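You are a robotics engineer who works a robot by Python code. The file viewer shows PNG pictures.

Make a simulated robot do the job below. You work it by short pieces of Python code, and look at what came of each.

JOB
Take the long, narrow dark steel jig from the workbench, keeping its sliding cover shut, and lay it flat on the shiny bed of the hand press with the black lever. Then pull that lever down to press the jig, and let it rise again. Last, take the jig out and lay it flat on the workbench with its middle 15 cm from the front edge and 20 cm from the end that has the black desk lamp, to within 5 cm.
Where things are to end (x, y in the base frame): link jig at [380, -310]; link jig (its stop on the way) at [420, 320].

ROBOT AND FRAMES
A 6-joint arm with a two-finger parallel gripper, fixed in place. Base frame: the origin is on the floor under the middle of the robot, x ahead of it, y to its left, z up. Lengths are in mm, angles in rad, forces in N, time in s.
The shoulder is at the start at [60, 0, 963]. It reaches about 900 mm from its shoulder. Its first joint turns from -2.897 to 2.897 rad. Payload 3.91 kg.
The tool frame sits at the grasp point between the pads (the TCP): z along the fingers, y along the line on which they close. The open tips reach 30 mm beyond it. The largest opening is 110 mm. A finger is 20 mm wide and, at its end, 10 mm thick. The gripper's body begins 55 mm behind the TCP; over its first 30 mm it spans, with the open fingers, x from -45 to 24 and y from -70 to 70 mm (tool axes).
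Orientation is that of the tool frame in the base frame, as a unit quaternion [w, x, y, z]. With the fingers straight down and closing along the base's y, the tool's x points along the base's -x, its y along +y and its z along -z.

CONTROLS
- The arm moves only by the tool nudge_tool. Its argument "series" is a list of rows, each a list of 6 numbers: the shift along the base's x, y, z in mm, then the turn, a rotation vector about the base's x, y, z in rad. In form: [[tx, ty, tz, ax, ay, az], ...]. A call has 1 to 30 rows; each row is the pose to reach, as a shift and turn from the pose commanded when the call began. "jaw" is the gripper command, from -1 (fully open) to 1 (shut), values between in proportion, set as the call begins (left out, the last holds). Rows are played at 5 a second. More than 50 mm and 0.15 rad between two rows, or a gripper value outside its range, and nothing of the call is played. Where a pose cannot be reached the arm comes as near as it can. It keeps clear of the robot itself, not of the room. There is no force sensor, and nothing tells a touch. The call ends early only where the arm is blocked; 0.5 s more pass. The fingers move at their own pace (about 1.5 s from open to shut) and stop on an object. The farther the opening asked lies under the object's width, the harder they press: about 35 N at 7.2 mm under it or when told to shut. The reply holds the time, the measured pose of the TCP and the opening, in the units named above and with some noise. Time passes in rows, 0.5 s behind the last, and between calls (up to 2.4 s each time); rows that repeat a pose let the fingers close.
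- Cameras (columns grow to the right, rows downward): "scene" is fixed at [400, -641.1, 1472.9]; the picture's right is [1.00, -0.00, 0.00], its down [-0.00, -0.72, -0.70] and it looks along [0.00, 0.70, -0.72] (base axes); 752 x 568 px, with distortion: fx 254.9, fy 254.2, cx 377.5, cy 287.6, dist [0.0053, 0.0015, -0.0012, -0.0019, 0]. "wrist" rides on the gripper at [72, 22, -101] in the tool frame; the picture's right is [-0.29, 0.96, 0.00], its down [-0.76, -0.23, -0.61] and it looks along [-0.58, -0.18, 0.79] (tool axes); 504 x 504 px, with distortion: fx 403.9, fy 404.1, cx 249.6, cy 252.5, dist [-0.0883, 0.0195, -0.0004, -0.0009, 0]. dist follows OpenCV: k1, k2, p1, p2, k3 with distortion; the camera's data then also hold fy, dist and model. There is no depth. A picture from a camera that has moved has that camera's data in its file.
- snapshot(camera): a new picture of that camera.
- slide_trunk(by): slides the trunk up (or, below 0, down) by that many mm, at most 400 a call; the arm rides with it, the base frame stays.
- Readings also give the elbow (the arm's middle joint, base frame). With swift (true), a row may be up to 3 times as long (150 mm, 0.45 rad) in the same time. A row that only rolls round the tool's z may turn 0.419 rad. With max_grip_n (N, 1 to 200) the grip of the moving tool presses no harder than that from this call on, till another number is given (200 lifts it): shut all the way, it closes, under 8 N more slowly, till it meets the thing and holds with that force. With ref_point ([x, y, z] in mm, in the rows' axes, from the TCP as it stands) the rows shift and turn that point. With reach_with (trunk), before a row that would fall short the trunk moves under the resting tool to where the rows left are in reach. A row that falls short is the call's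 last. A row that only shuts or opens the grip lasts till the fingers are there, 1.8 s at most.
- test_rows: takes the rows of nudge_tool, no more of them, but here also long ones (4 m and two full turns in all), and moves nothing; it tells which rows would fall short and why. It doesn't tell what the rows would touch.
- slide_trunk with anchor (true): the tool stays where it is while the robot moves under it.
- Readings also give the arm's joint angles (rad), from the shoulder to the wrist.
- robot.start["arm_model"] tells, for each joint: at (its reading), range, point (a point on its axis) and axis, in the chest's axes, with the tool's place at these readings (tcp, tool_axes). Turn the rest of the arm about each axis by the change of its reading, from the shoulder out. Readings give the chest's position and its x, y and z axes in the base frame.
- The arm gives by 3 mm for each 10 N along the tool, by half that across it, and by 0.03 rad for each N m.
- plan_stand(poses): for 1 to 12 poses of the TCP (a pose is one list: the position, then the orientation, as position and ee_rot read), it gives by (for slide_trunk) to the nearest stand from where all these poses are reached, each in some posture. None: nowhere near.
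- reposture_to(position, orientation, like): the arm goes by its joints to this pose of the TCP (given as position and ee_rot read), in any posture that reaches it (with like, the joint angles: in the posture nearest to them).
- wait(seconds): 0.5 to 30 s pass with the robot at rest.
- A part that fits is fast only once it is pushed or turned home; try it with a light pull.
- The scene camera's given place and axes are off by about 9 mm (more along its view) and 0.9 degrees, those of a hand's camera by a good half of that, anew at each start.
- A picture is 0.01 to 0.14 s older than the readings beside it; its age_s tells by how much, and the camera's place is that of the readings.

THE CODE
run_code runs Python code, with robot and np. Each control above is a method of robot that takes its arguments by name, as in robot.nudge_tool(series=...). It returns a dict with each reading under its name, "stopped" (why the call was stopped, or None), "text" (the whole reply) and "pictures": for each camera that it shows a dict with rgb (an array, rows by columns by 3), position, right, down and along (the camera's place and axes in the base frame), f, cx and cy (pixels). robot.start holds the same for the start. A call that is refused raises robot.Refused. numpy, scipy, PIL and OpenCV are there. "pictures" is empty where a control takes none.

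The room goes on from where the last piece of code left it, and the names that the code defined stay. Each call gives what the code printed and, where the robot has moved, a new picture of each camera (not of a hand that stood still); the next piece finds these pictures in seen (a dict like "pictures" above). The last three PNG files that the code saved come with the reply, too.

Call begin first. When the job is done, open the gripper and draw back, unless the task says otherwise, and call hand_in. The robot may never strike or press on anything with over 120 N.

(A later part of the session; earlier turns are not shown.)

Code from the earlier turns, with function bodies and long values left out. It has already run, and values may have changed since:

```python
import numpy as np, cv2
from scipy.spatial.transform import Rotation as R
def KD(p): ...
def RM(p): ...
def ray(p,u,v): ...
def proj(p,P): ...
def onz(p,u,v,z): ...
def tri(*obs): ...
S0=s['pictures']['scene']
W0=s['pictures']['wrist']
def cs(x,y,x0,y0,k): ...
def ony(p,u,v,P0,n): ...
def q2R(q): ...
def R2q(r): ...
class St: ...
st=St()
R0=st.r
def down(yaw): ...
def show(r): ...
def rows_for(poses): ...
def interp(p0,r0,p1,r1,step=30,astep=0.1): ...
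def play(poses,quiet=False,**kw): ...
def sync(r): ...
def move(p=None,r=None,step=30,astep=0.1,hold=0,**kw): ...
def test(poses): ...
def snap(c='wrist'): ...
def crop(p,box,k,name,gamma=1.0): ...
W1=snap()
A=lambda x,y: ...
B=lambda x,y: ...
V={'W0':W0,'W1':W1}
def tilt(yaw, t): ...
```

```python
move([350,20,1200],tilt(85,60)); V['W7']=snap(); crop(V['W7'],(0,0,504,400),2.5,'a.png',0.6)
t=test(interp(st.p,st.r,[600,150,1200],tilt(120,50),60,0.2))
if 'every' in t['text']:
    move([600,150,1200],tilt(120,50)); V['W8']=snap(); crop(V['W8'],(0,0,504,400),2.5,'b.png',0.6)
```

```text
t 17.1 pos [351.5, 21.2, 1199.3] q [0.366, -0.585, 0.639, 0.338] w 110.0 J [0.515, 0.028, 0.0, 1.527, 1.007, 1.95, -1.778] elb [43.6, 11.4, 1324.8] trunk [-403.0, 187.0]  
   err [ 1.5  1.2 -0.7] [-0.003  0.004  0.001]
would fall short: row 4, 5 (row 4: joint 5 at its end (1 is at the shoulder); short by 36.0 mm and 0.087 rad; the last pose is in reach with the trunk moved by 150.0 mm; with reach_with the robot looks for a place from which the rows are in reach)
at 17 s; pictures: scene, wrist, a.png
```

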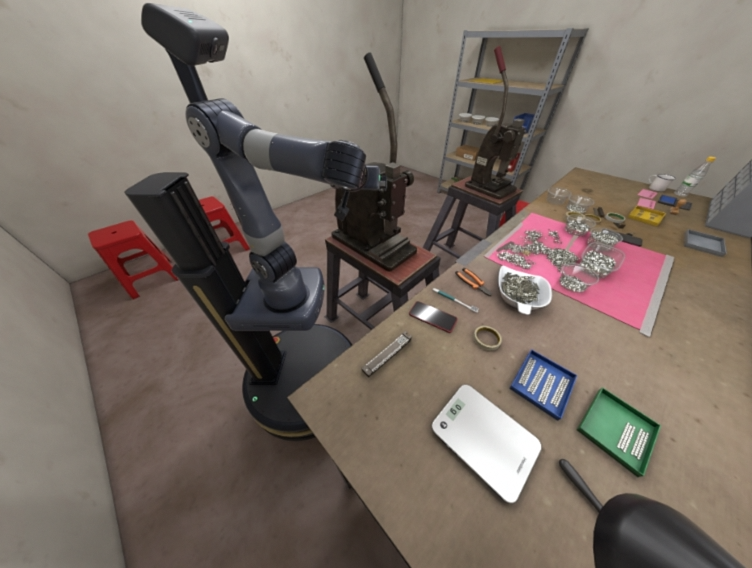

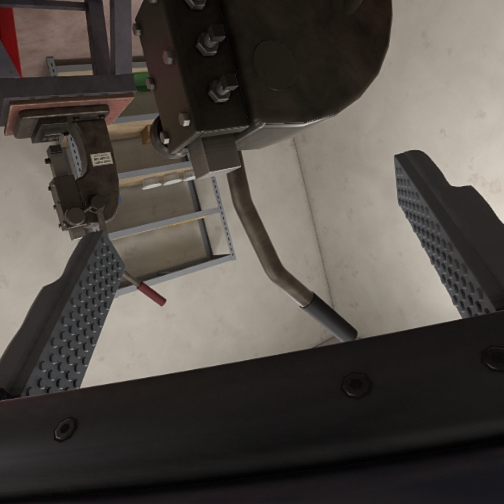

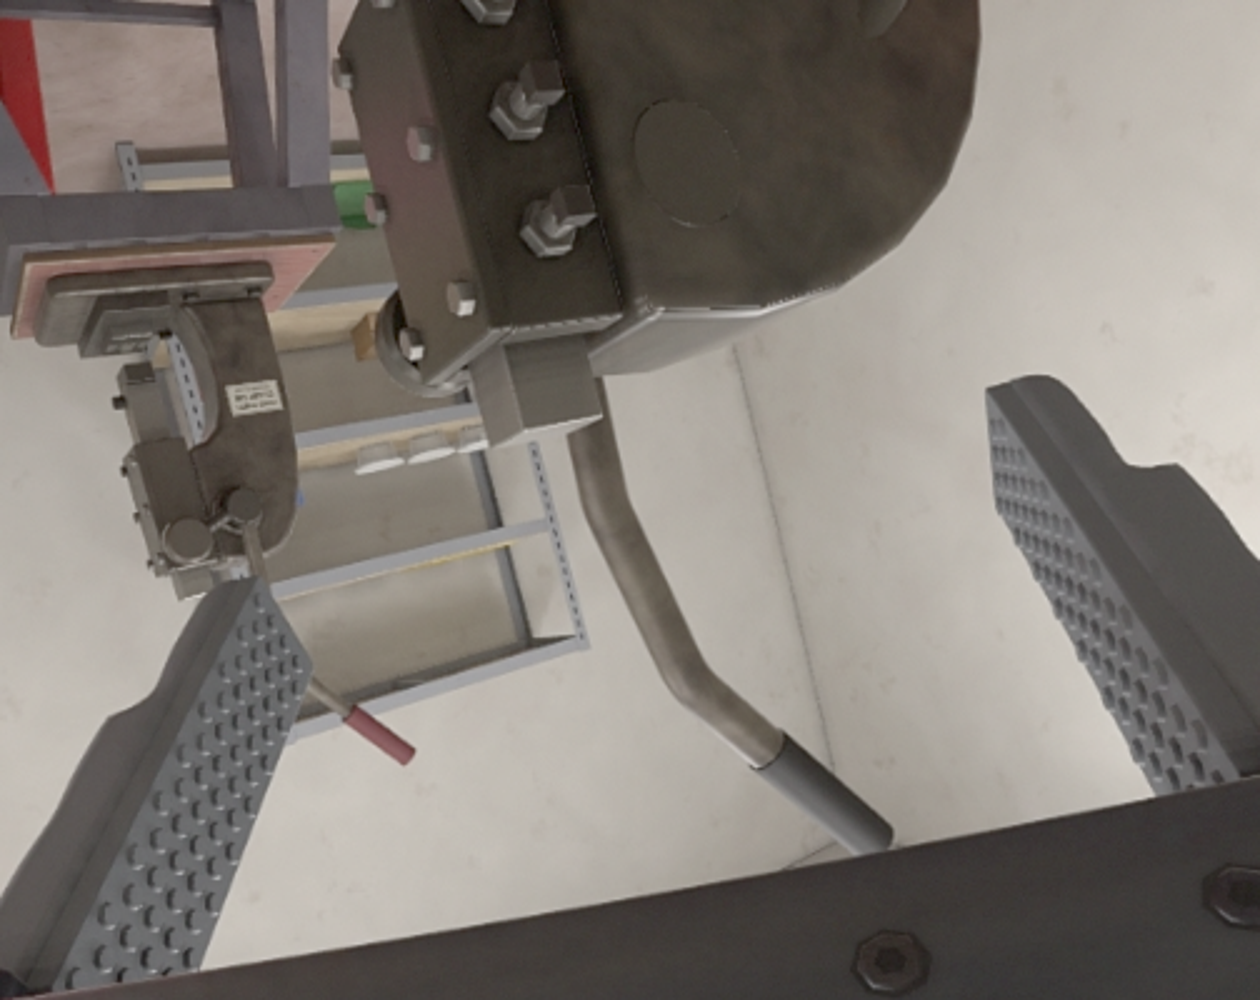

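```python
r=robot.slide_trunk(by=150); show(r); sync(r)
st.r=tilt(85,60)
t=test(interp(st.p,st.r,[620,150,1230],tilt(120,50),60,0.2))
if 'every' in t['text']:
    move([620,150,1230],tilt(120,50)); V['W8']=snap(); crop(V['W8'],(0,0,504,400),2.5,'b.png',0.6)
```

```text
t 19.5 pos [351.2, 21.2, 1349.4] q [0.366, -0.586, 0.639, 0.339] w 110.0 J [0.517, 0.028, 0.0, 1.527, 1.009, 1.95, -1.78] elb [41.4, 11.0, 1476.1] trunk [-553.0, 37.0]  
would fall short: row 6 (row 6: joint 5 at its end (1 is at the shoulder); short by 25.0 mm and 0.052 rad; no clear posture reaches the last pose from here; it does with the tool turned by [0.087, -0.14, -0.192] rad about the base axes; with reach_with the robot looks for a place from which the rows are in reach)
at 19 s; pictures: scene, wrist
```

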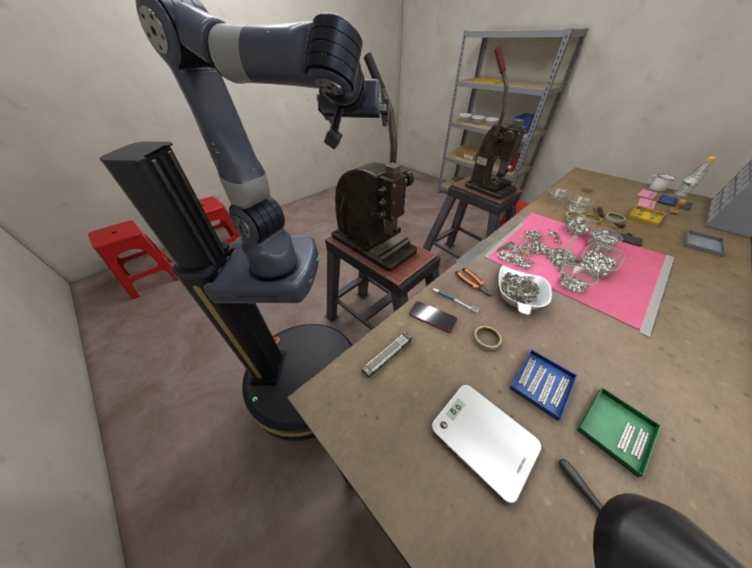

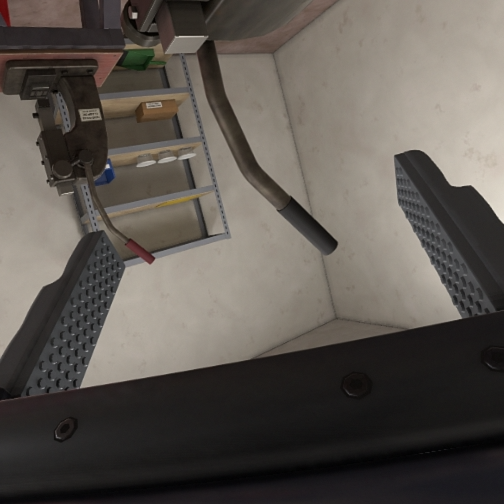

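```python
V['W8']=snap(); crop(V['W8'],(0,0,504,400),2.5,'a.png',0.6)
t=test(interp(st.p,st.r,[600,150,1260],tilt(115,42),60,0.2))
if 'every' in t['text']:
    move([600,150,1260],tilt(115,42)); V['W9']=snap(); crop(V['W9'],(0,0,504,400),2.5,'b.png',0.6)
```

```text
every row is in reach
t 22.6 pos [599.1, 150.5, 1261.4] q [-0.192, 0.786, -0.505, -0.301] w 110.0 J [-0.042, 0.885, 0.0, 0.454, 0.747, 2.004, -1.705] elb [322.1, 10.5, 1366.3] trunk [-553.0, 37.0]  
   err [-0.9  0.5  1.4] [-0.004  0.001 -0.007]
at 23 s; pictures: scene, wrist, a.png, b.png
```

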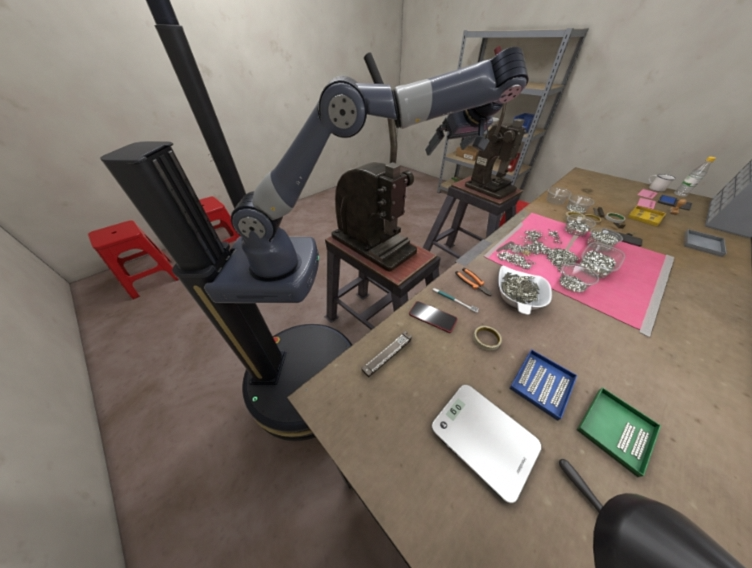

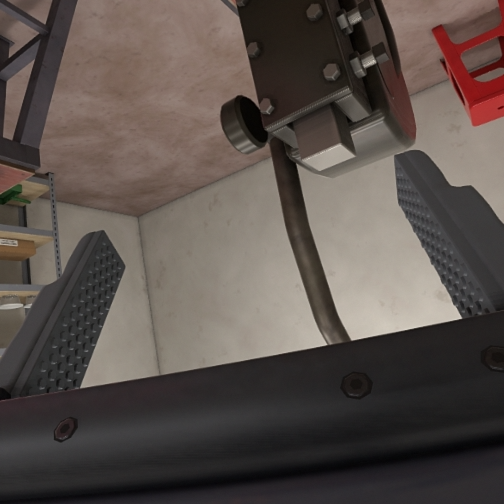

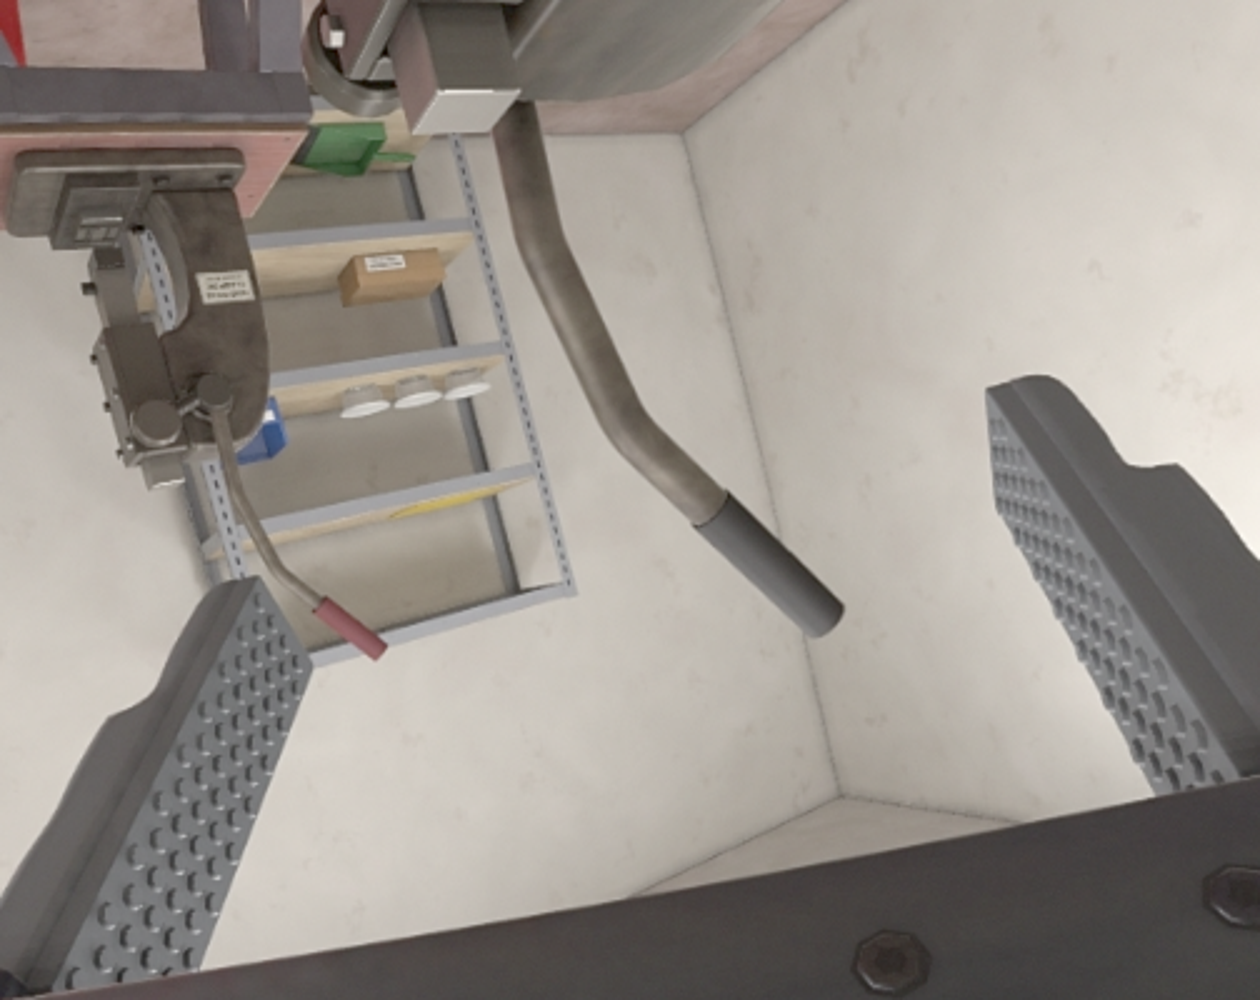

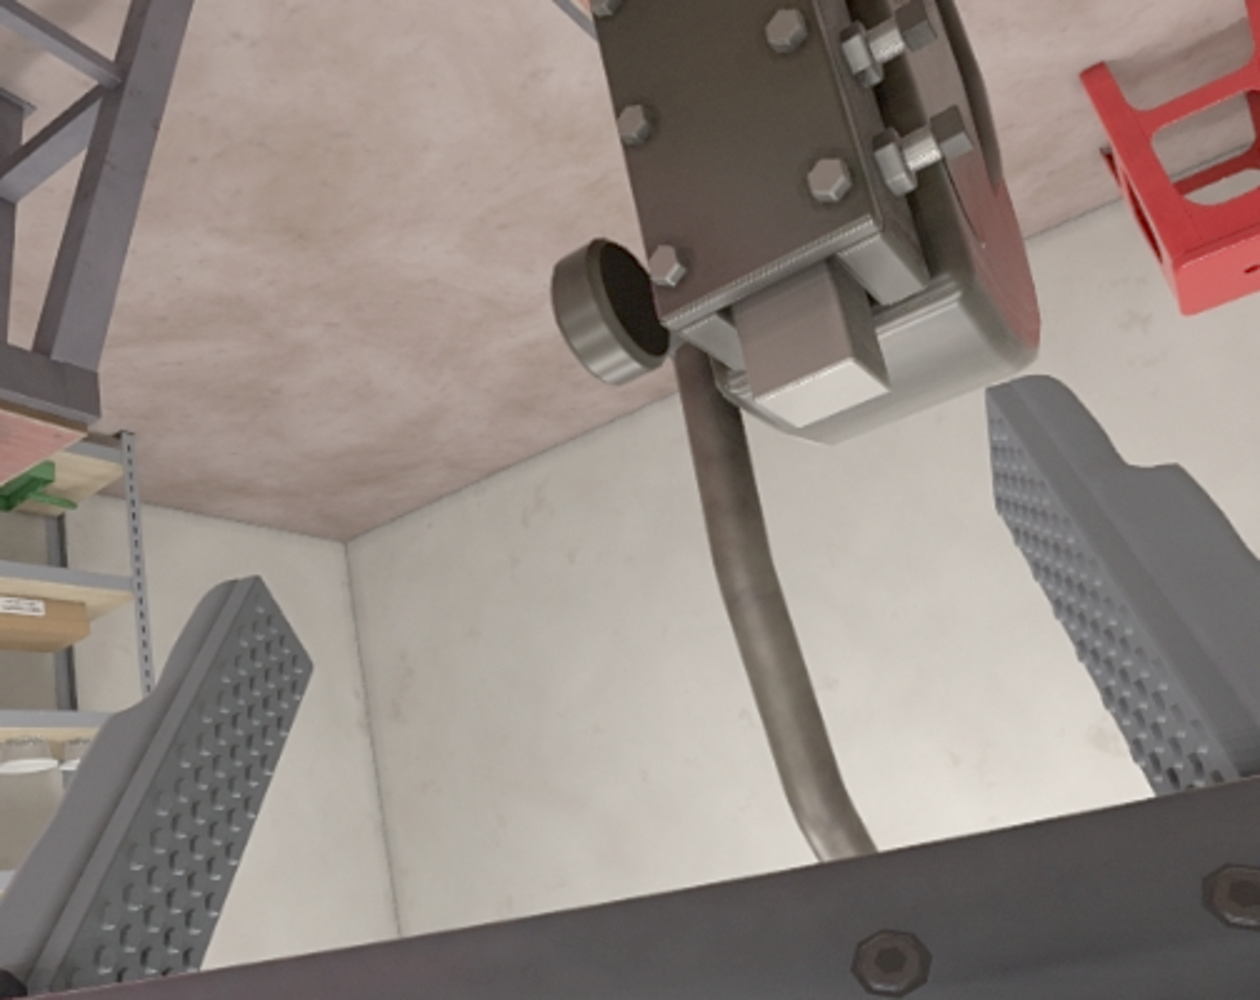

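```python
for P,Rr in [([540,190,1400],tilt(115,40)),([520,190,1380],tilt(110,42)),([500,190,1380],tilt(105,42))]:
    t=test(interp(st.p,st.r,P,Rr,60,0.2))
    if 'every' in t['text']:
        move(P,Rr); V['W10']=snap(); crop(V['W10'],(0,0,504,400),2.5,'a.png',0.6); break
```

```text
would fall short: row 1, 2, 3 (row 1: joint 5 at its end (1 is at the shoulder); short by 27.0 mm and 0.017 rad; no clear posture reaches the last pose from here; it does with the tool turned by [0.175, -0.367, -0.332] rad about the base axes; with reach_with the robot looks for a place from which the rows are in reach)
every row is in reach
t 24.3 pos [517.7, 190.4, 1379.9] q [-0.209, 0.763, -0.536, -0.294] w 110.0 J [-0.117, 0.614, 0.0, 0.55, 0.812, 2.012, -1.449] elb [244.6, 25.9, 1426.9] trunk [-553.0, 37.0]  
   err [-2.3  0.4 -0.1] [ 0.006 -0.002 -0.005]
at 24 s; pictures: scene, wrist, a.png
```

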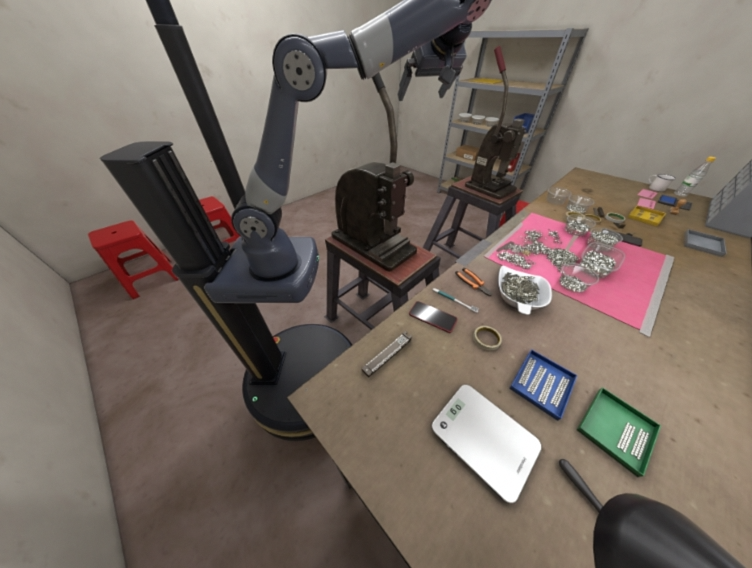

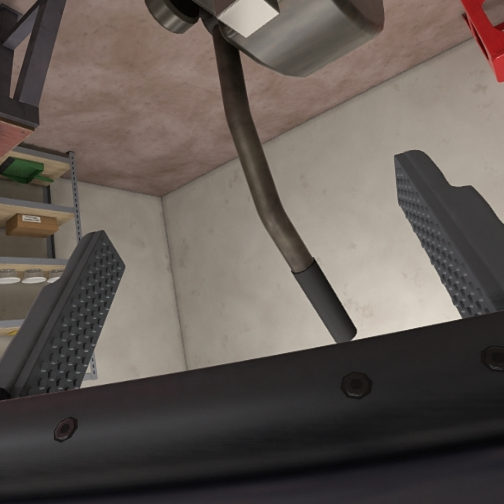

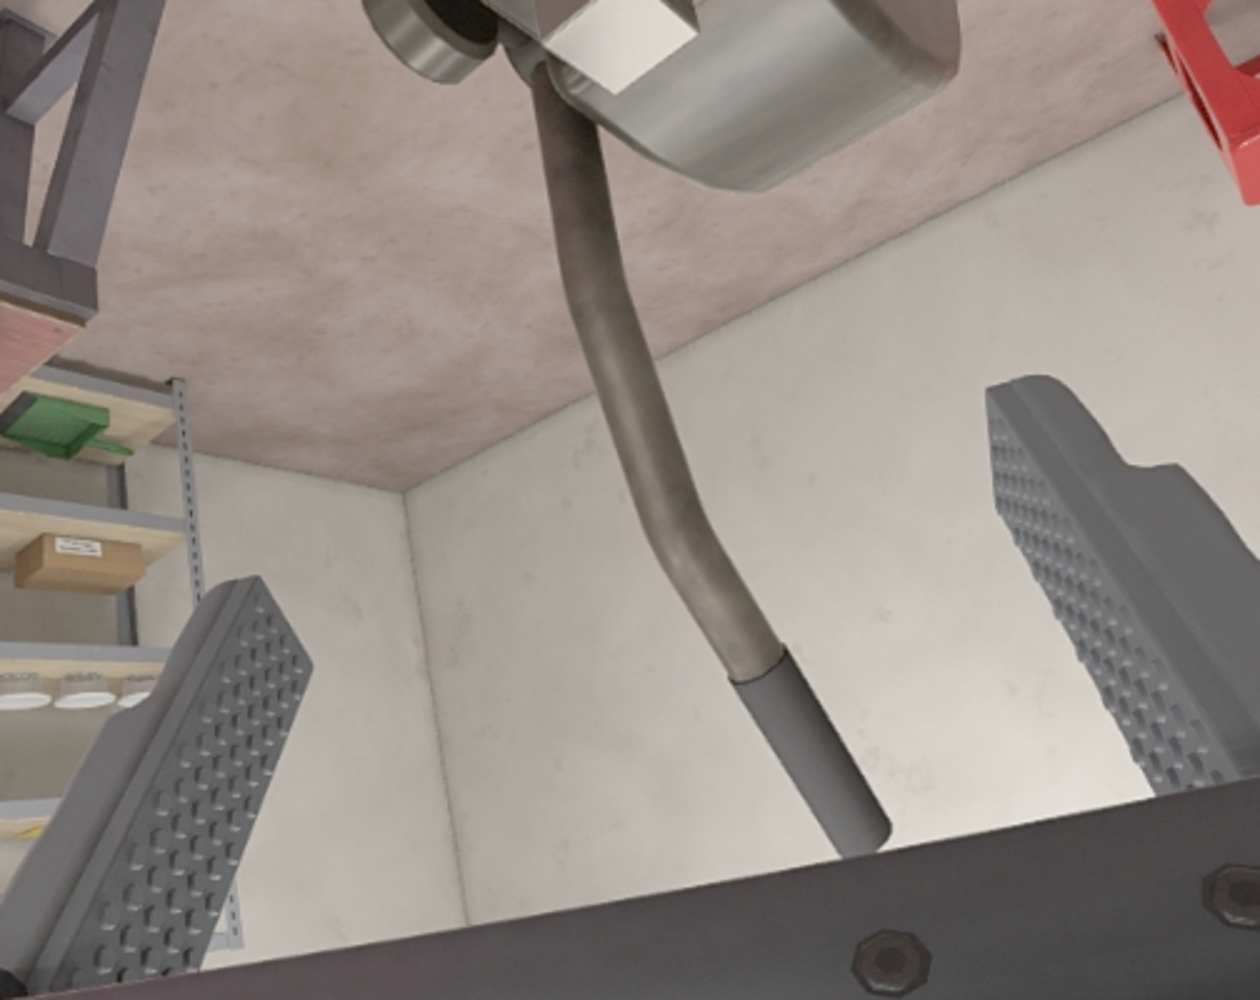

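```python
move([450,-50,1200],down(45))
r=robot.slide_trunk(by=-150); show(r); st.p=st.p+[0,0,-150]
move([400,-230,930],down(0)); V['J1']=snap(); crop(V['J1'],(0,0,504,400),2.5,'a.png',0.7)
move([345,-300,900],down(62)); V['J2']=snap(); crop(V['J2'],(0,0,504,400),2.5,'b.png',0.7)
move([350,-160,880],tilt(-28,10)); V['J3']=snap(); crop(V['J3'],(0,0,504,400),2.5,'c.png',0.7)
```

```text
t 28.1 pos [449.7, -48.1, 1200.5] q [-0.002, -0.384, 0.923, 0.0] w 110.0 J [0.127, 0.251, 0.0, 1.428, -0.002, 1.464, -0.916] elb [121.9, -8.5, 1472.5] trunk [-553.0, 37.0]  
   err [-0.3  1.9  0.5] [-0.002  0.004  0.003]
t 30.5 pos [448.3, -49.3, 1051.9] q [-0.002, -0.384, 0.923, 0.0] w 110.0 J [0.127, 0.253, 0.0, 1.433, 0.0, 1.459, -0.915] elb [123.0, -10.7, 1323.3] trunk [-403.0, 187.0]  
t 32.6 pos [398.0, -231.2, 930.4] q [0.0, 0.001, 1.0, 0.002] w 110.0 J [0.602, 0.421, 0.0, 1.602, 0.003, 1.121, -0.602] elb [162.1, -66.8, 1308.9] trunk [-403.0, 187.0]  
   err [-2.  -1.2  0.4] [ 0.004  0.    -0.002]
t 35.5 pos [344.3, -299.7, 900.3] q [-0.002, -0.514, 0.858, -0.001] w 110.0 J [0.812, 0.471, 0.0, 1.634, -0.003, 1.035, -1.888] elb [157.5, -102.2, 1302.6] trunk [-403.0, 187.0]  
   err [-0.7  0.3  0.3] [-0.004  0.002 -0.003]
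t 39.1 pos [347.7, -160.2, 880.0] q [0.082, 0.242, 0.967, -0.019] w 110.0 J [0.51, 0.246, 0.0, 2.037, 0.009, 0.688, -0.024] elb [112.0, -31.0, 1323.6] trunk [-403.0, 187.0]  
   err [-2.3 -0.2  0. ] [ 0.005  0.004 -0.001]
at 39 s; pictures: scene, wrist, a.png, b.png, c.png
```

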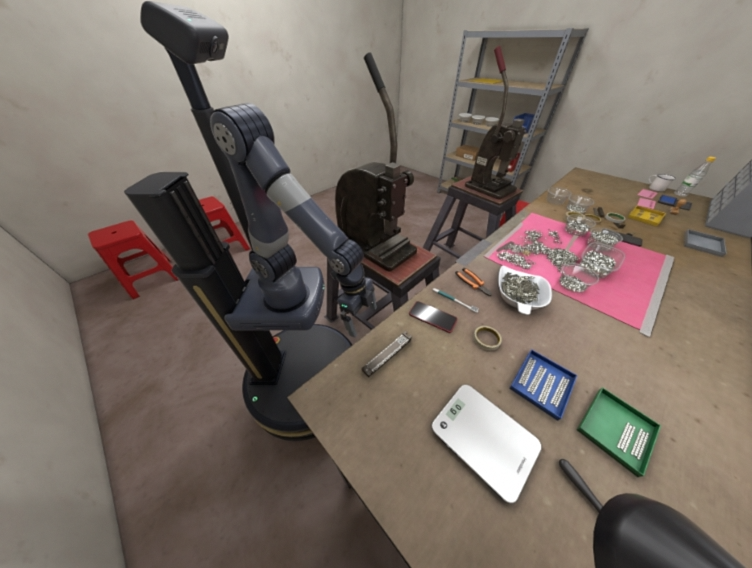

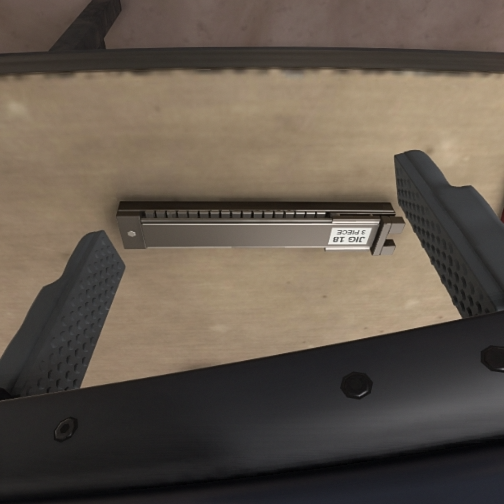

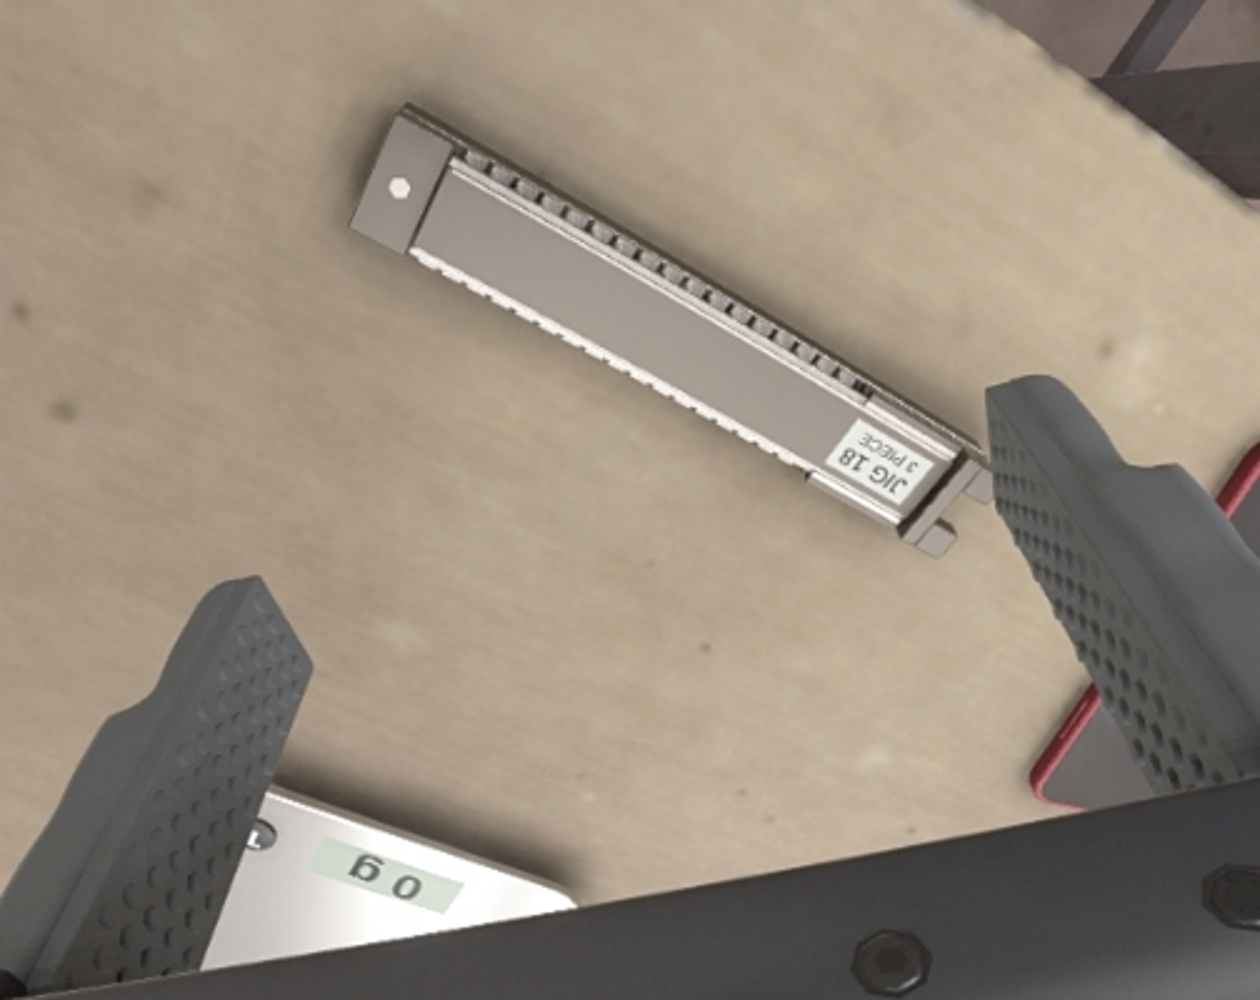

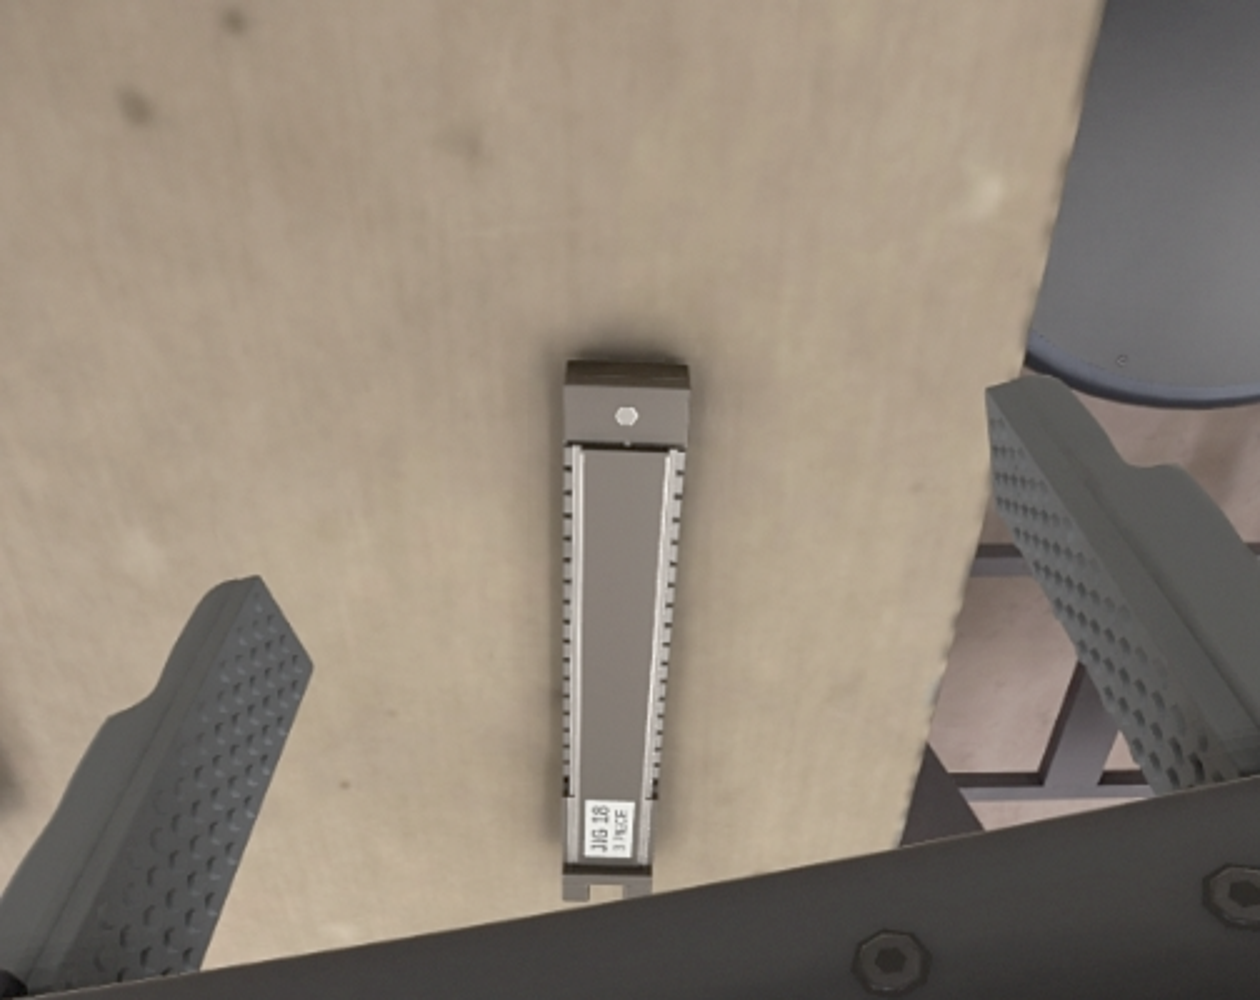

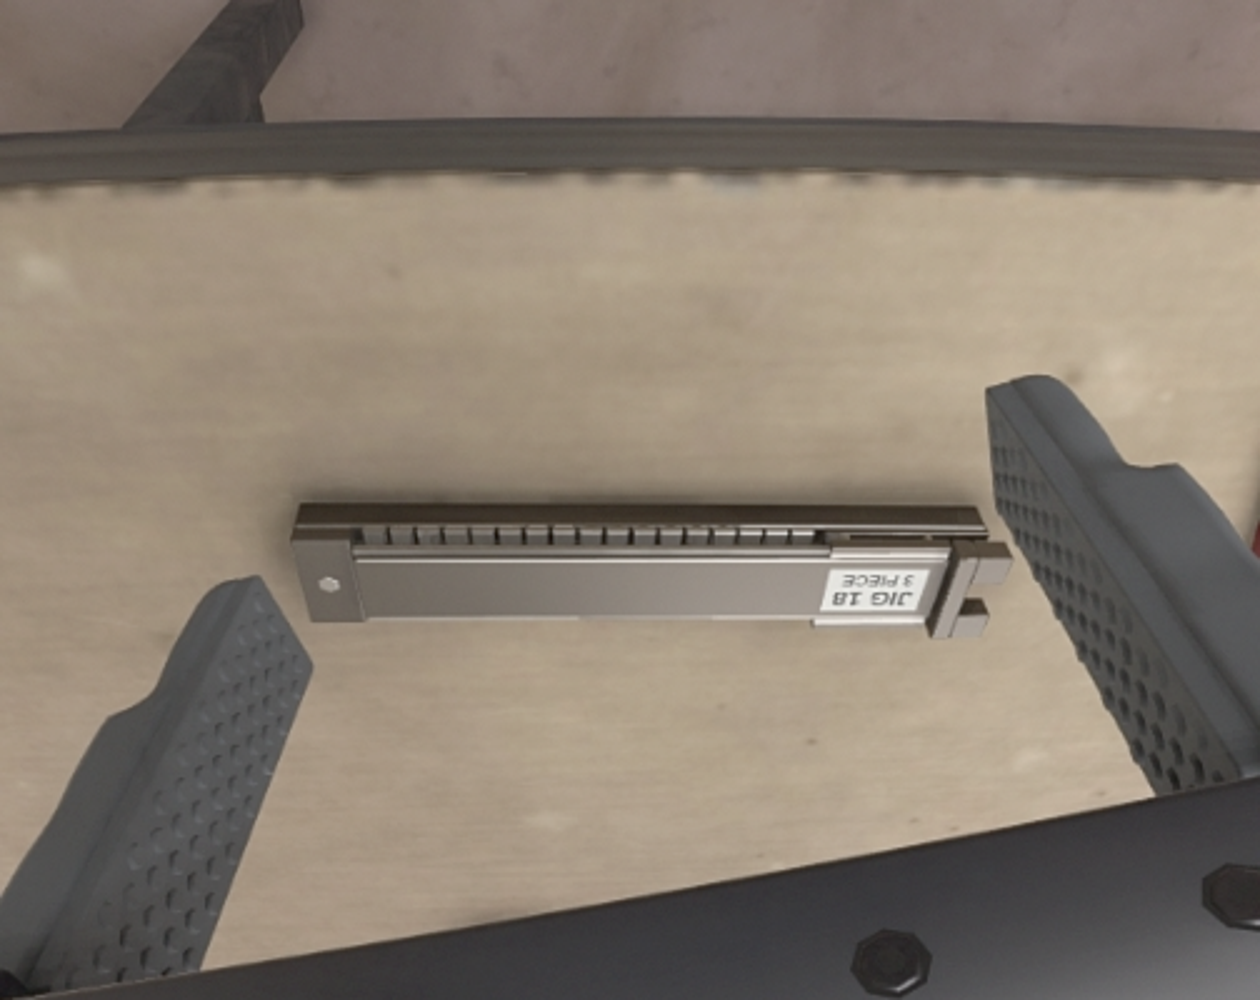

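```python
from scipy.optimize import least_squares
V['S0']=S0
SC={'W0':1,'S0':1,'W1':2,'W2':2,'W3':2}
def px(v,x,y):
    k=SC.get(v,2.5); return ((x+.5)/k-.5,(y+.5)/k-.5)
a_=lambda x,y:cs(x,y,300,30,5); b_=lambda x,y:cs(x,y,280,250,5)
OBS={
'pin':dict(W0=cs(203,295,70,70,7),J1=(399,187),J2=(626,415),J3=(329,584),S0=b_(435,600)),
'jtnf':dict(J1=(399,114),J2=(690,388),J3=(291,541)),
'jtnb':dict(J1=(350,226),J2=(565,386),J3=(311,621)),
'jbnf':dict(J1=(407,103),J2=(688,365),J3=(301,503)),
'L1':dict(J1=(860,419),J2=(634,802),J3=(829,570)),
'L2':dict(J1=(825,460),J2=(585,800),J3=(820,610)),
'L3':dict(J1=(934,463),J2=(631,857),J3=(930,570)),
'L4':dict(J1=(900,505),J2=(585,856),J3=(917,611)),
'fork_b':dict(J1=(940,558),J2=(563,900),J3=(985,637)),
'spa':dict(J1=(706,647),J2=(345,785),J3=(811,741),W0=cs(714,930,70,70,7)),
'spb':dict(J1=(62,410),J2=(135,105),S0=b_(485,840)),
'spc':dict(J1=(20,311),J2=(234,20),S0=b_(427,828)),
'nail':dict(W0=(302.5,149),W1=(296,222),W2=(213,198),W3=(771,109)),
'dot':dict(W1=(435,385),W2=(437,442),W3=(557,393),W4=(600,87),W6=(168,102)),
'c2':dict(W1=(432,353),W2=(432,395),W3=(604,365),W4=(663,25),W6=(117,37),S0=a_(495,1278)),
'c3':dict(W1=(364,592),W2=(343,707),W3=(135,460),W4=(80,347),W5=(89,317),W6=(207,394),S0=a_(685,1130)),
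'c1':dict(W4=(928,577),W5=(1079,239),S0=a_(128,1052)),
'bed_nf':dict(W4=(719,383),W5=(627,192),W6=(551,240),W2=(627,558),W3=(582,607)),
'bed_nb':dict(W4=(779,472),W5=(764,236),W6=(764,229),W2=(758,587),W1=(655,488)),
'bed_ff':dict(W4=(357,527),W5=(385,397),W6=(472,424),W3=(275,654)),
'bed_fb':dict(W4=(452,591),W5=(510,413),W3=(322,734)),
'bed_bot_nf':dict(W4=(711,347),W5=(622,147),W6=(541,186)),
'fence_top_nb':dict(W4=(738,418),W5=(668,221),W6=(612,259)),
'fence_top_ff':dict(W4=(374,556),W5=(408,416),W6=(498,436)),
'pun_bnf':dict(W4=(686,533),W5=(647,358),W6=(634,399)),
'pun_tnf':dict(W4=(693,573),W5=(655,406),W6=(642,453)),
'pun_tnb':dict(W4=(708,592),W5=(690,408),W6=(693,447)),
'pun_bff':dict(W4=(458,615),W5=(486,464)),
'pun_tff':dict(W4=(460,654),W5=(494,503)),
'b_ln':dict(W4=(636,803),W5=(608,663)),
'b_lf':dict(W4=(488,841),W5=(510,696),W7=(340,73)),
'b_mn':dict(W5=(640,823),W7=(417,143),W9=(785,30)),
'b_mf':dict(W5=(537,839),W7=(371,208),W9=(633,124)),
'b_tn':dict(W7=(457,298),W9=(828,180)),
'b_tf':dict(W7=(408,345),W9=(665,266),W8=(333,37)),
'ram_nf':dict(W7=(524,432),W8=(440,91),W9=(856,357)),
'ram_nb':dict(W7=(601,418),W8=(520,90),W9=(889,390),W10=(697,32)),
'ram_ff':dict(W7=(492,447),W8=(414,133),W9=(755,399),W10=(545,42)),
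'ram_fb':dict(W8=(490,131),W9=(795,428),W10=(615,93)),
'h_base':dict(W7=(768,750),W8=(711,507),W10=(757,663),S0=a_(405,300)),
'h_tip':dict(W8=(829,622),W7=(875,842),W10=(868,843),S0=a_(338,122)),
'room':dict(W8=(683,132),W9=(346,541),W10=(405,492)),
'shaft':dict(W7=(686,162),W5=(869,822)),
'ss_l':dict(W4=(765,823),W5=(752,658),W6=(748,733)),
'ss_m':dict(W5=(778,781),W7=(541,82),W9=(915,25)),
'ss_t':dict(W7=(573,205),W9=(950,133)),
'head_bnf':dict(W4=(665,756),W5=(640,610),W6=(620,686)),
}
def adj(p,c):
    M=RM(p); q=dict(p)
    M2=R.from_rotvec(c[3:6]).as_matrix().T@M
    q['position']=np.array(p['position'])+M.T@c[:3]; q['right'],q['down'],q['along']=M2
    return q
def bundle():
    names=list(OBS); views=sorted({v for o in OBS.values() for v in o})
    X0=np.array([tri(*[(V[v],*px(v,*xy)) for v,xy in OBS[n].items()])[0] for n in names])
    per={v:([i for i,n in enumerate(names) if v in OBS[n]],np.array([px(v,*OBS[n][v]) for n in names if v in OBS[n]])) for v in views}
    nv=len(views)
    sig=np.array([1,1,1,.001,.001,.001])
    def cams(x):
        cw=x[:6]*sig; cS=x[6:12]*sig; d=x[12:12+6*nv].reshape(nv,6)*sig
        return {v:adj(V[v],cS if v[0]=='S' else cw+d[j]) for j,v in enumerate(views)}
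    def res(x):
        C=cams(x); X=x[12+6*nv:].reshape(-1,3)
        out=[((proj(C[v],X[per[v][0]])-per[v][1])/0.6).ravel() for v in views]
        out+= [x[:3]/4,x[3:6]/7,x[6:9]/7,x[9:12]/12,(x[12:12+6*nv].reshape(nv,6)/[.5,.5,.5,1.2,1.2,1.2]).ravel()]
        return np.concatenate(out)
    sol=least_squares(res,np.r_[np.zeros(12+6*nv),X0.ravel()],loss='soft_l1',f_scale=2)
    x=sol.x; C=cams(x); X=dict(zip(names,x[12+6*nv:].reshape(-1,3)))
    return x[:6]*sig,x[6:12]*sig,C,X
CW,CS,C,X=bundle()
print(CW,CS)
for n in X: print(n,X[n].round(1),{v:round(float(np.linalg.norm(proj(C[v],X[n])[0]-px(v,*xy))),1) for v,xy in OBS[n].items()})
```

```text
[ 1.367 -4.256 -3.914  0.001  0.001 -0.01 ] [ 1.145  1.127 -6.599  0.021 -0.008 -0.002]
pin [ 364.  -279.3  769.7] {'W0': 0.3, 'J1': 0.3, 'J2': 0.1, 'J3': 0.3, 'S0': 0.2}
jtnf [ 348.2 -273.   769.1] {'J1': 0.4, 'J2': 0.5, 'J3': 0.3}
jtnb [ 369.1 -295.3  769.4] {'J1': 0.1, 'J2': 0.6, 'J3': 0.6}
jbnf [ 348.  -273.1  754.2] {'J1': 0.5, 'J2': 0.4, 'J3': 0.3}
L1 [ 457.6 -179.9  772.8] {'J1': 0.6, 'J2': 0.1, 'J3': 0.7}
L2 [ 468.7 -191.4  772.1] {'J1': 0.4, 'J2': 0.5, 'J3': 0.0}
L3 [ 478.  -160.7  772.5] {'J1': 0.2, 'J2': 0.1, 'J3': 0.1}
L4 [ 489.3 -172.1  772.5] {'J1': 0.2, 'J2': 0.2, 'J3': 0.2}
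fork_b [ 510.  -162.9  775.3] {'J1': 0.5, 'J2': 0.4, 'J3': 0.8}
spa [ 539.5 -243.   753.9] {'J1': 0.2, 'J2': 0.2, 'J3': 0.2, 'W0': 0.2}
spb [ 394.6 -408.9  754.3] {'J1': 0.2, 'J2': 0.2, 'S0': 0.3}
spc [ 363.8 -402.   754.7] {'J1': 0.1, 'J2': 0.1, 'S0': 0.1}
nail [509.4 -14.4 750.8] {'W0': 0.4, 'W1': 0.2, 'W2': 0.3, 'W3': 0.4}
dot [492.9 162.7 721.3] {'W1': 0.6, 'W2': 0.2, 'W3': 0.4, 'W4': 0.4, 'W6': 0.1}
c2 [480.3 134.4 720.3] {'W1': 0.2, 'W2': 0.2, 'W3': 0.5, 'W4': 0.7, 'W6': 0.2, 'S0': 0.7}
c3 [679.1 343.4 720.4] {'W1': 0.3, 'W2': 1.0, 'W3': 0.1, 'W4': 0.2, 'W5': 0.5, 'W6': 0.4, 'S0': 0.4}
c1 [117.8 477.8 720. ] {'W4': 0.1, 'W5': 0.1, 'S0': 0.5}
bed_nf [413.5 250.4 773.6] {'W4': 0.4, 'W5': 0.1, 'W6': 0.6, 'W2': 0.4, 'W3': 0.2}
bed_nb [352.7 307.1 773.4] {'W4': 0.4, 'W5': 0.8, 'W6': 0.5, 'W2': 0.6, 'W1': 0.8}
bed_ff [549.1 396.2 771.9] {'W4': 0.7, 'W5': 0.1, 'W6': 1.0, 'W3': 0.4}
bed_fb [488.9 451.4 773.6] {'W4': 0.2, 'W5': 0.6, 'W3': 0.4}
bed_bot_nf [412.6 251.  752.9] {'W4': 0.5, 'W5': 1.1, 'W6': 0.6}
fence_top_nb [398.6 264.2 781.4] {'W4': 0.8, 'W5': 0.2, 'W6': 0.6}
fence_top_ff [539.7 405.5 781.4] {'W4': 0.4, 'W5': 0.6, 'W6': 0.2}
pun_bnf [416.  299.2 821.8] {'W4': 0.4, 'W5': 0.4, 'W6': 0.2}
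pun_tnf [417.  297.5 843.8] {'W4': 0.5, 'W5': 0.8, 'W6': 0.3}
pun_tnb [401.6 313.4 843.2] {'W4': 0.3, 'W5': 0.5, 'W6': 0.5}
pun_bff [501.5 386.7 823.4] {'W4': 0.1, 'W5': 0.1}
pun_tff [501.3 388.2 844. ] {'W4': 0.1, 'W5': 0.1}
b_ln [457.8 299.  947.3] {'W4': 0.0, 'W5': 0.0}
b_lf [504.4 347.9 947.2] {'W4': 0.3, 'W5': 1.0, 'W7': 0.7}
b_mn [ 457.3  297.3 1012.7] {'W5': 0.3, 'W7': 0.1, 'W9': 0.2}
b_mf [ 504.5  346.2 1012.6] {'W5': 0.6, 'W7': 0.4, 'W9': 0.7}
b_tn [ 457.   297.6 1077.8] {'W7': 0.1, 'W9': 0.1}
b_tf [ 504.   347.1 1078.3] {'W7': 0.4, 'W9': 0.6, 'W8': 1.2}
ram_nf [ 450.9  320.3 1134.7] {'W7': 0.4, 'W8': 0.2, 'W9': 0.2}
ram_nb [ 423.4  349.2 1134.6] {'W7': 0.7, 'W8': 0.8, 'W9': 0.3, 'W10': 0.6}
ram_ff [ 478.3  351.5 1133.6] {'W7': 0.5, 'W8': 0.2, 'W9': 0.4, 'W10': 0.2}
ram_fb [ 450.3  379.4 1133.7] {'W8': 0.2, 'W9': 0.8, 'W10': 0.7}
h_base [ 407.7  500.1 1338.4] {'W7': 0.6, 'W8': 0.6, 'W10': 0.3, 'S0': 0.6}
h_tip [ 358.3  547.9 1428.1] {'W8': 0.3, 'W7': 1.2, 'W10': 1.0, 'S0': 0.5}
room [ 662.9 3687.3    7.8] {'W8': 0.2, 'W9': 0.5, 'W10': 0.3}
shaft [ 358.1  356.9 1035.6] {'W7': 0.9, 'W5': 0.9}
ss_l [401.  301.3 956.4] {'W4': 0.8, 'W5': 1.1, 'W6': 0.3}
ss_m [ 400.8  297.8 1007.1] {'W5': 0.2, 'W7': 0.1, 'W9': 0.2}
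ss_t [ 400.7  298.6 1056.7] {'W7': 0.2, 'W9': 0.2}
head_bnf [444.3 294.  929.2] {'W4': 0.9, 'W5': 3.5, 'W6': 1.1}
at 39 s; pictures: none, as the robot has not moved
```

```python
def cal(p): return adj(p,CW)
Sc=C['S0']
d=(X['c3']-X['c2'])[:2]; d2=(X['c2']-X['c1'])[:2]; d3=(X['bed_ff']-X['bed_nf']+X['bed_fb']-X['bed_nb'])[:2]
print(np.degrees([np.arctan2(d[1],d[0]),np.arctan2(d2[1],d2[0])+np.pi/2,np.arctan2(d3[1],d3[0])]))
PA=46.6; eu=np.array([np.cos(np.radians(PA)),np.sin(np.radians(PA)),0]); ev=np.array([eu[1],-eu[0],0]); ez=np.array([0,0,1.])
O=np.array([451.0,350.6,0])
def P2(p): p=np.array(p,float)-O; return np.array([p@eu,p@ev,p[2]])
def PW(u,v,z): return O+u*eu+v*ev+z*ez
for n in X:
    if n[:3] in('bed','fen','pun','ram','h_b','h_t','sha','ss_','hea','b_l','b_m','b_t') or n in('c1','c2','c3'): print(n,P2(X[n]).round(1))
print('stop',P2([420,320,0]))
# fingertips
p=cal(V['J3']); r=st.last; Rm=q2R(r['ee_rot']).as_matrix(); T=np.array(r['position'])
for x,y in [(10,55),(-10,55),(10,-55),(-10,-55)]:
    print(x,y,(proj(p,T+Rm@[x,y,30])[0]+.5)*2.5-.5,(proj(V['J3'],T+Rm@[x,y,30])[0]+.5)*2.5-.5)
print('bench corner',onz(Sc,*b_(38,738),754),onz(Sc,412,567,754),onz(Sc,*b_(884,62),754))
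crop(V['J3'],(105,185,415,270),4.5,'a.png',0.6)
```

```text
[46.428 46.543 46.876]
c2 [-137.   169.8  720.3]
c3 [151.5 170.7 720.4]
c1 [-136.5 -329.5  720. ]
bed_nf [-98.6  41.7 773.6]
bed_nb [-99.2 -41.5 773.4]
bed_ff [100.5  40.  771.9]
bed_fb [ 99.3 -41.8 773.6]
bed_bot_nf [-98.8  40.6 752.9]
fence_top_nb [-98.7  21.3 781.4]
fence_top_ff [100.8  26.7 781.4]
pun_bnf [-61.5   9.9 821.8]
pun_tnf [-62.   11.8 843.8]
pun_tnb [-61.  -10.3 843.2]
pun_bff [ 60.9  11.9 823.4]
pun_tff [ 61.8  10.7 844. ]
b_ln [-32.9  40.4 947.3]
b_lf [ 34.8  40.7 947.2]
b_mn [ -34.5   41.2 1012.7]
b_mf [  33.5   41.9 1012.6]
b_tn [ -34.4   40.8 1077.8]
b_tf [  33.9   41.  1078.3]
ram_nf [ -22.1   20.8 1134.7]
ram_nb [ -20.   -19.2 1134.6]
ram_ff [  19.4   19.2 1133.6]
ram_fb [  20.5  -20.3 1133.7]
h_base [  78.9 -134.1 1338.4]
h_tip [  79.6 -203.  1428.1]
shaft [ -59.2  -71.9 1035.6]
ss_l [-70.2  -2.4 956.4]
ss_m [ -72.8   -0.3 1007.1]
ss_t [ -72.4   -0.8 1056.7]
head_bnf [-45.7  34.1 929.2]
stop [-43.533  -1.499   0.   ]
10 55 [968.303 368.415] [985.957 325.456]
-10 55 [979.925 489.014] [997.931 451.707]
10 -55 [260.816 551.982] [261.247 525.341]
-10 -55 [317.871 647.18 ] [320.517 624.08 ]
bench corner [ 143.102 -354.673  754.   ] [ 465.023 -674.192  754.   ] [746.831 249.764 754.   ]
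at 39 s; pictures: a.png
```

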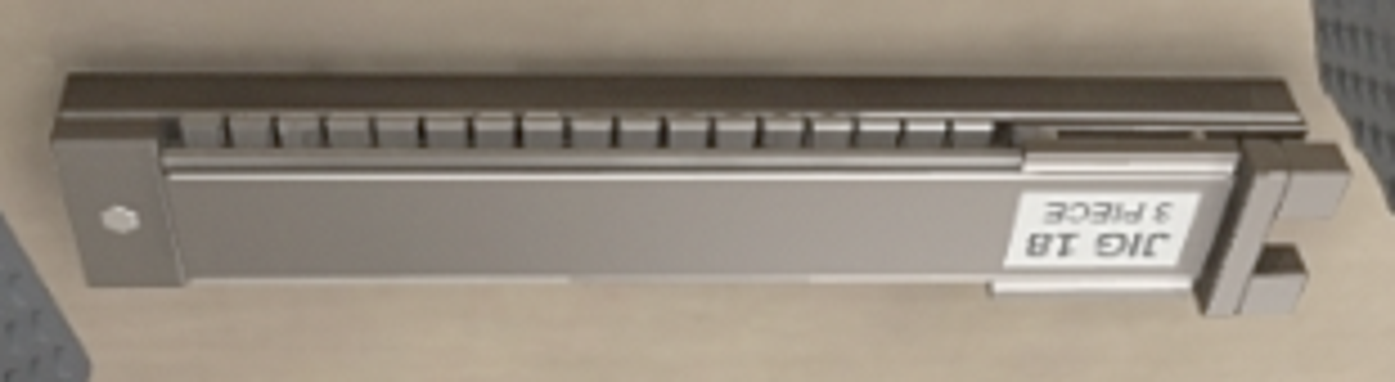

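```python
obs={(10,55):(987,388),(-10,55):(995,510),(10,-55):(258,576),(-10,-55):(313,666)}
for (x,y),uv in obs.items():
    o,d=ray(p,*px('J3',*uv)); o=Rm.T@(o-T); d=Rm.T@d
    print((x,y),'cam',o.round(1),'at y',(o+d*(y-o[1])/d[1]).round(1),'at x',(o+d*(x-o[0])/d[0]).round(1),'at z30',(o+d*(30-o[2])/d[2]).round(1))
crop(V['J3'],(380,135,480,255),8,'a.png',0.6)
crop(V['J3'],(40,215,140,335),8,'b.png',0.6)
```

```text
(10, 55) cam [  76.6   25.2 -102.6] at y [11.4 55.  20.4] at x [10.  55.6 23. ] at z30 [ 6.3 57.3 30. ]
(-10, 55) cam [  76.6   25.2 -102.6] at y [-8.7 55.  21.7] at x [-10.   55.5  23.6] at z30 [-14.4  57.   30. ]
(10, -55) cam [  76.6   25.2 -102.6] at y [  8.3 -55.   25.7] at x [ 10.  -53.   22.5] at z30 [  6.  -57.7  30. ]
(-10, -55) cam [  76.6   25.2 -102.6] at y [-10.6 -55.   25.6] at x [-10.  -54.5  24.8] at z30 [-13.5 -57.7  30. ]
at 39 s; pictures: a.png, b.png
```

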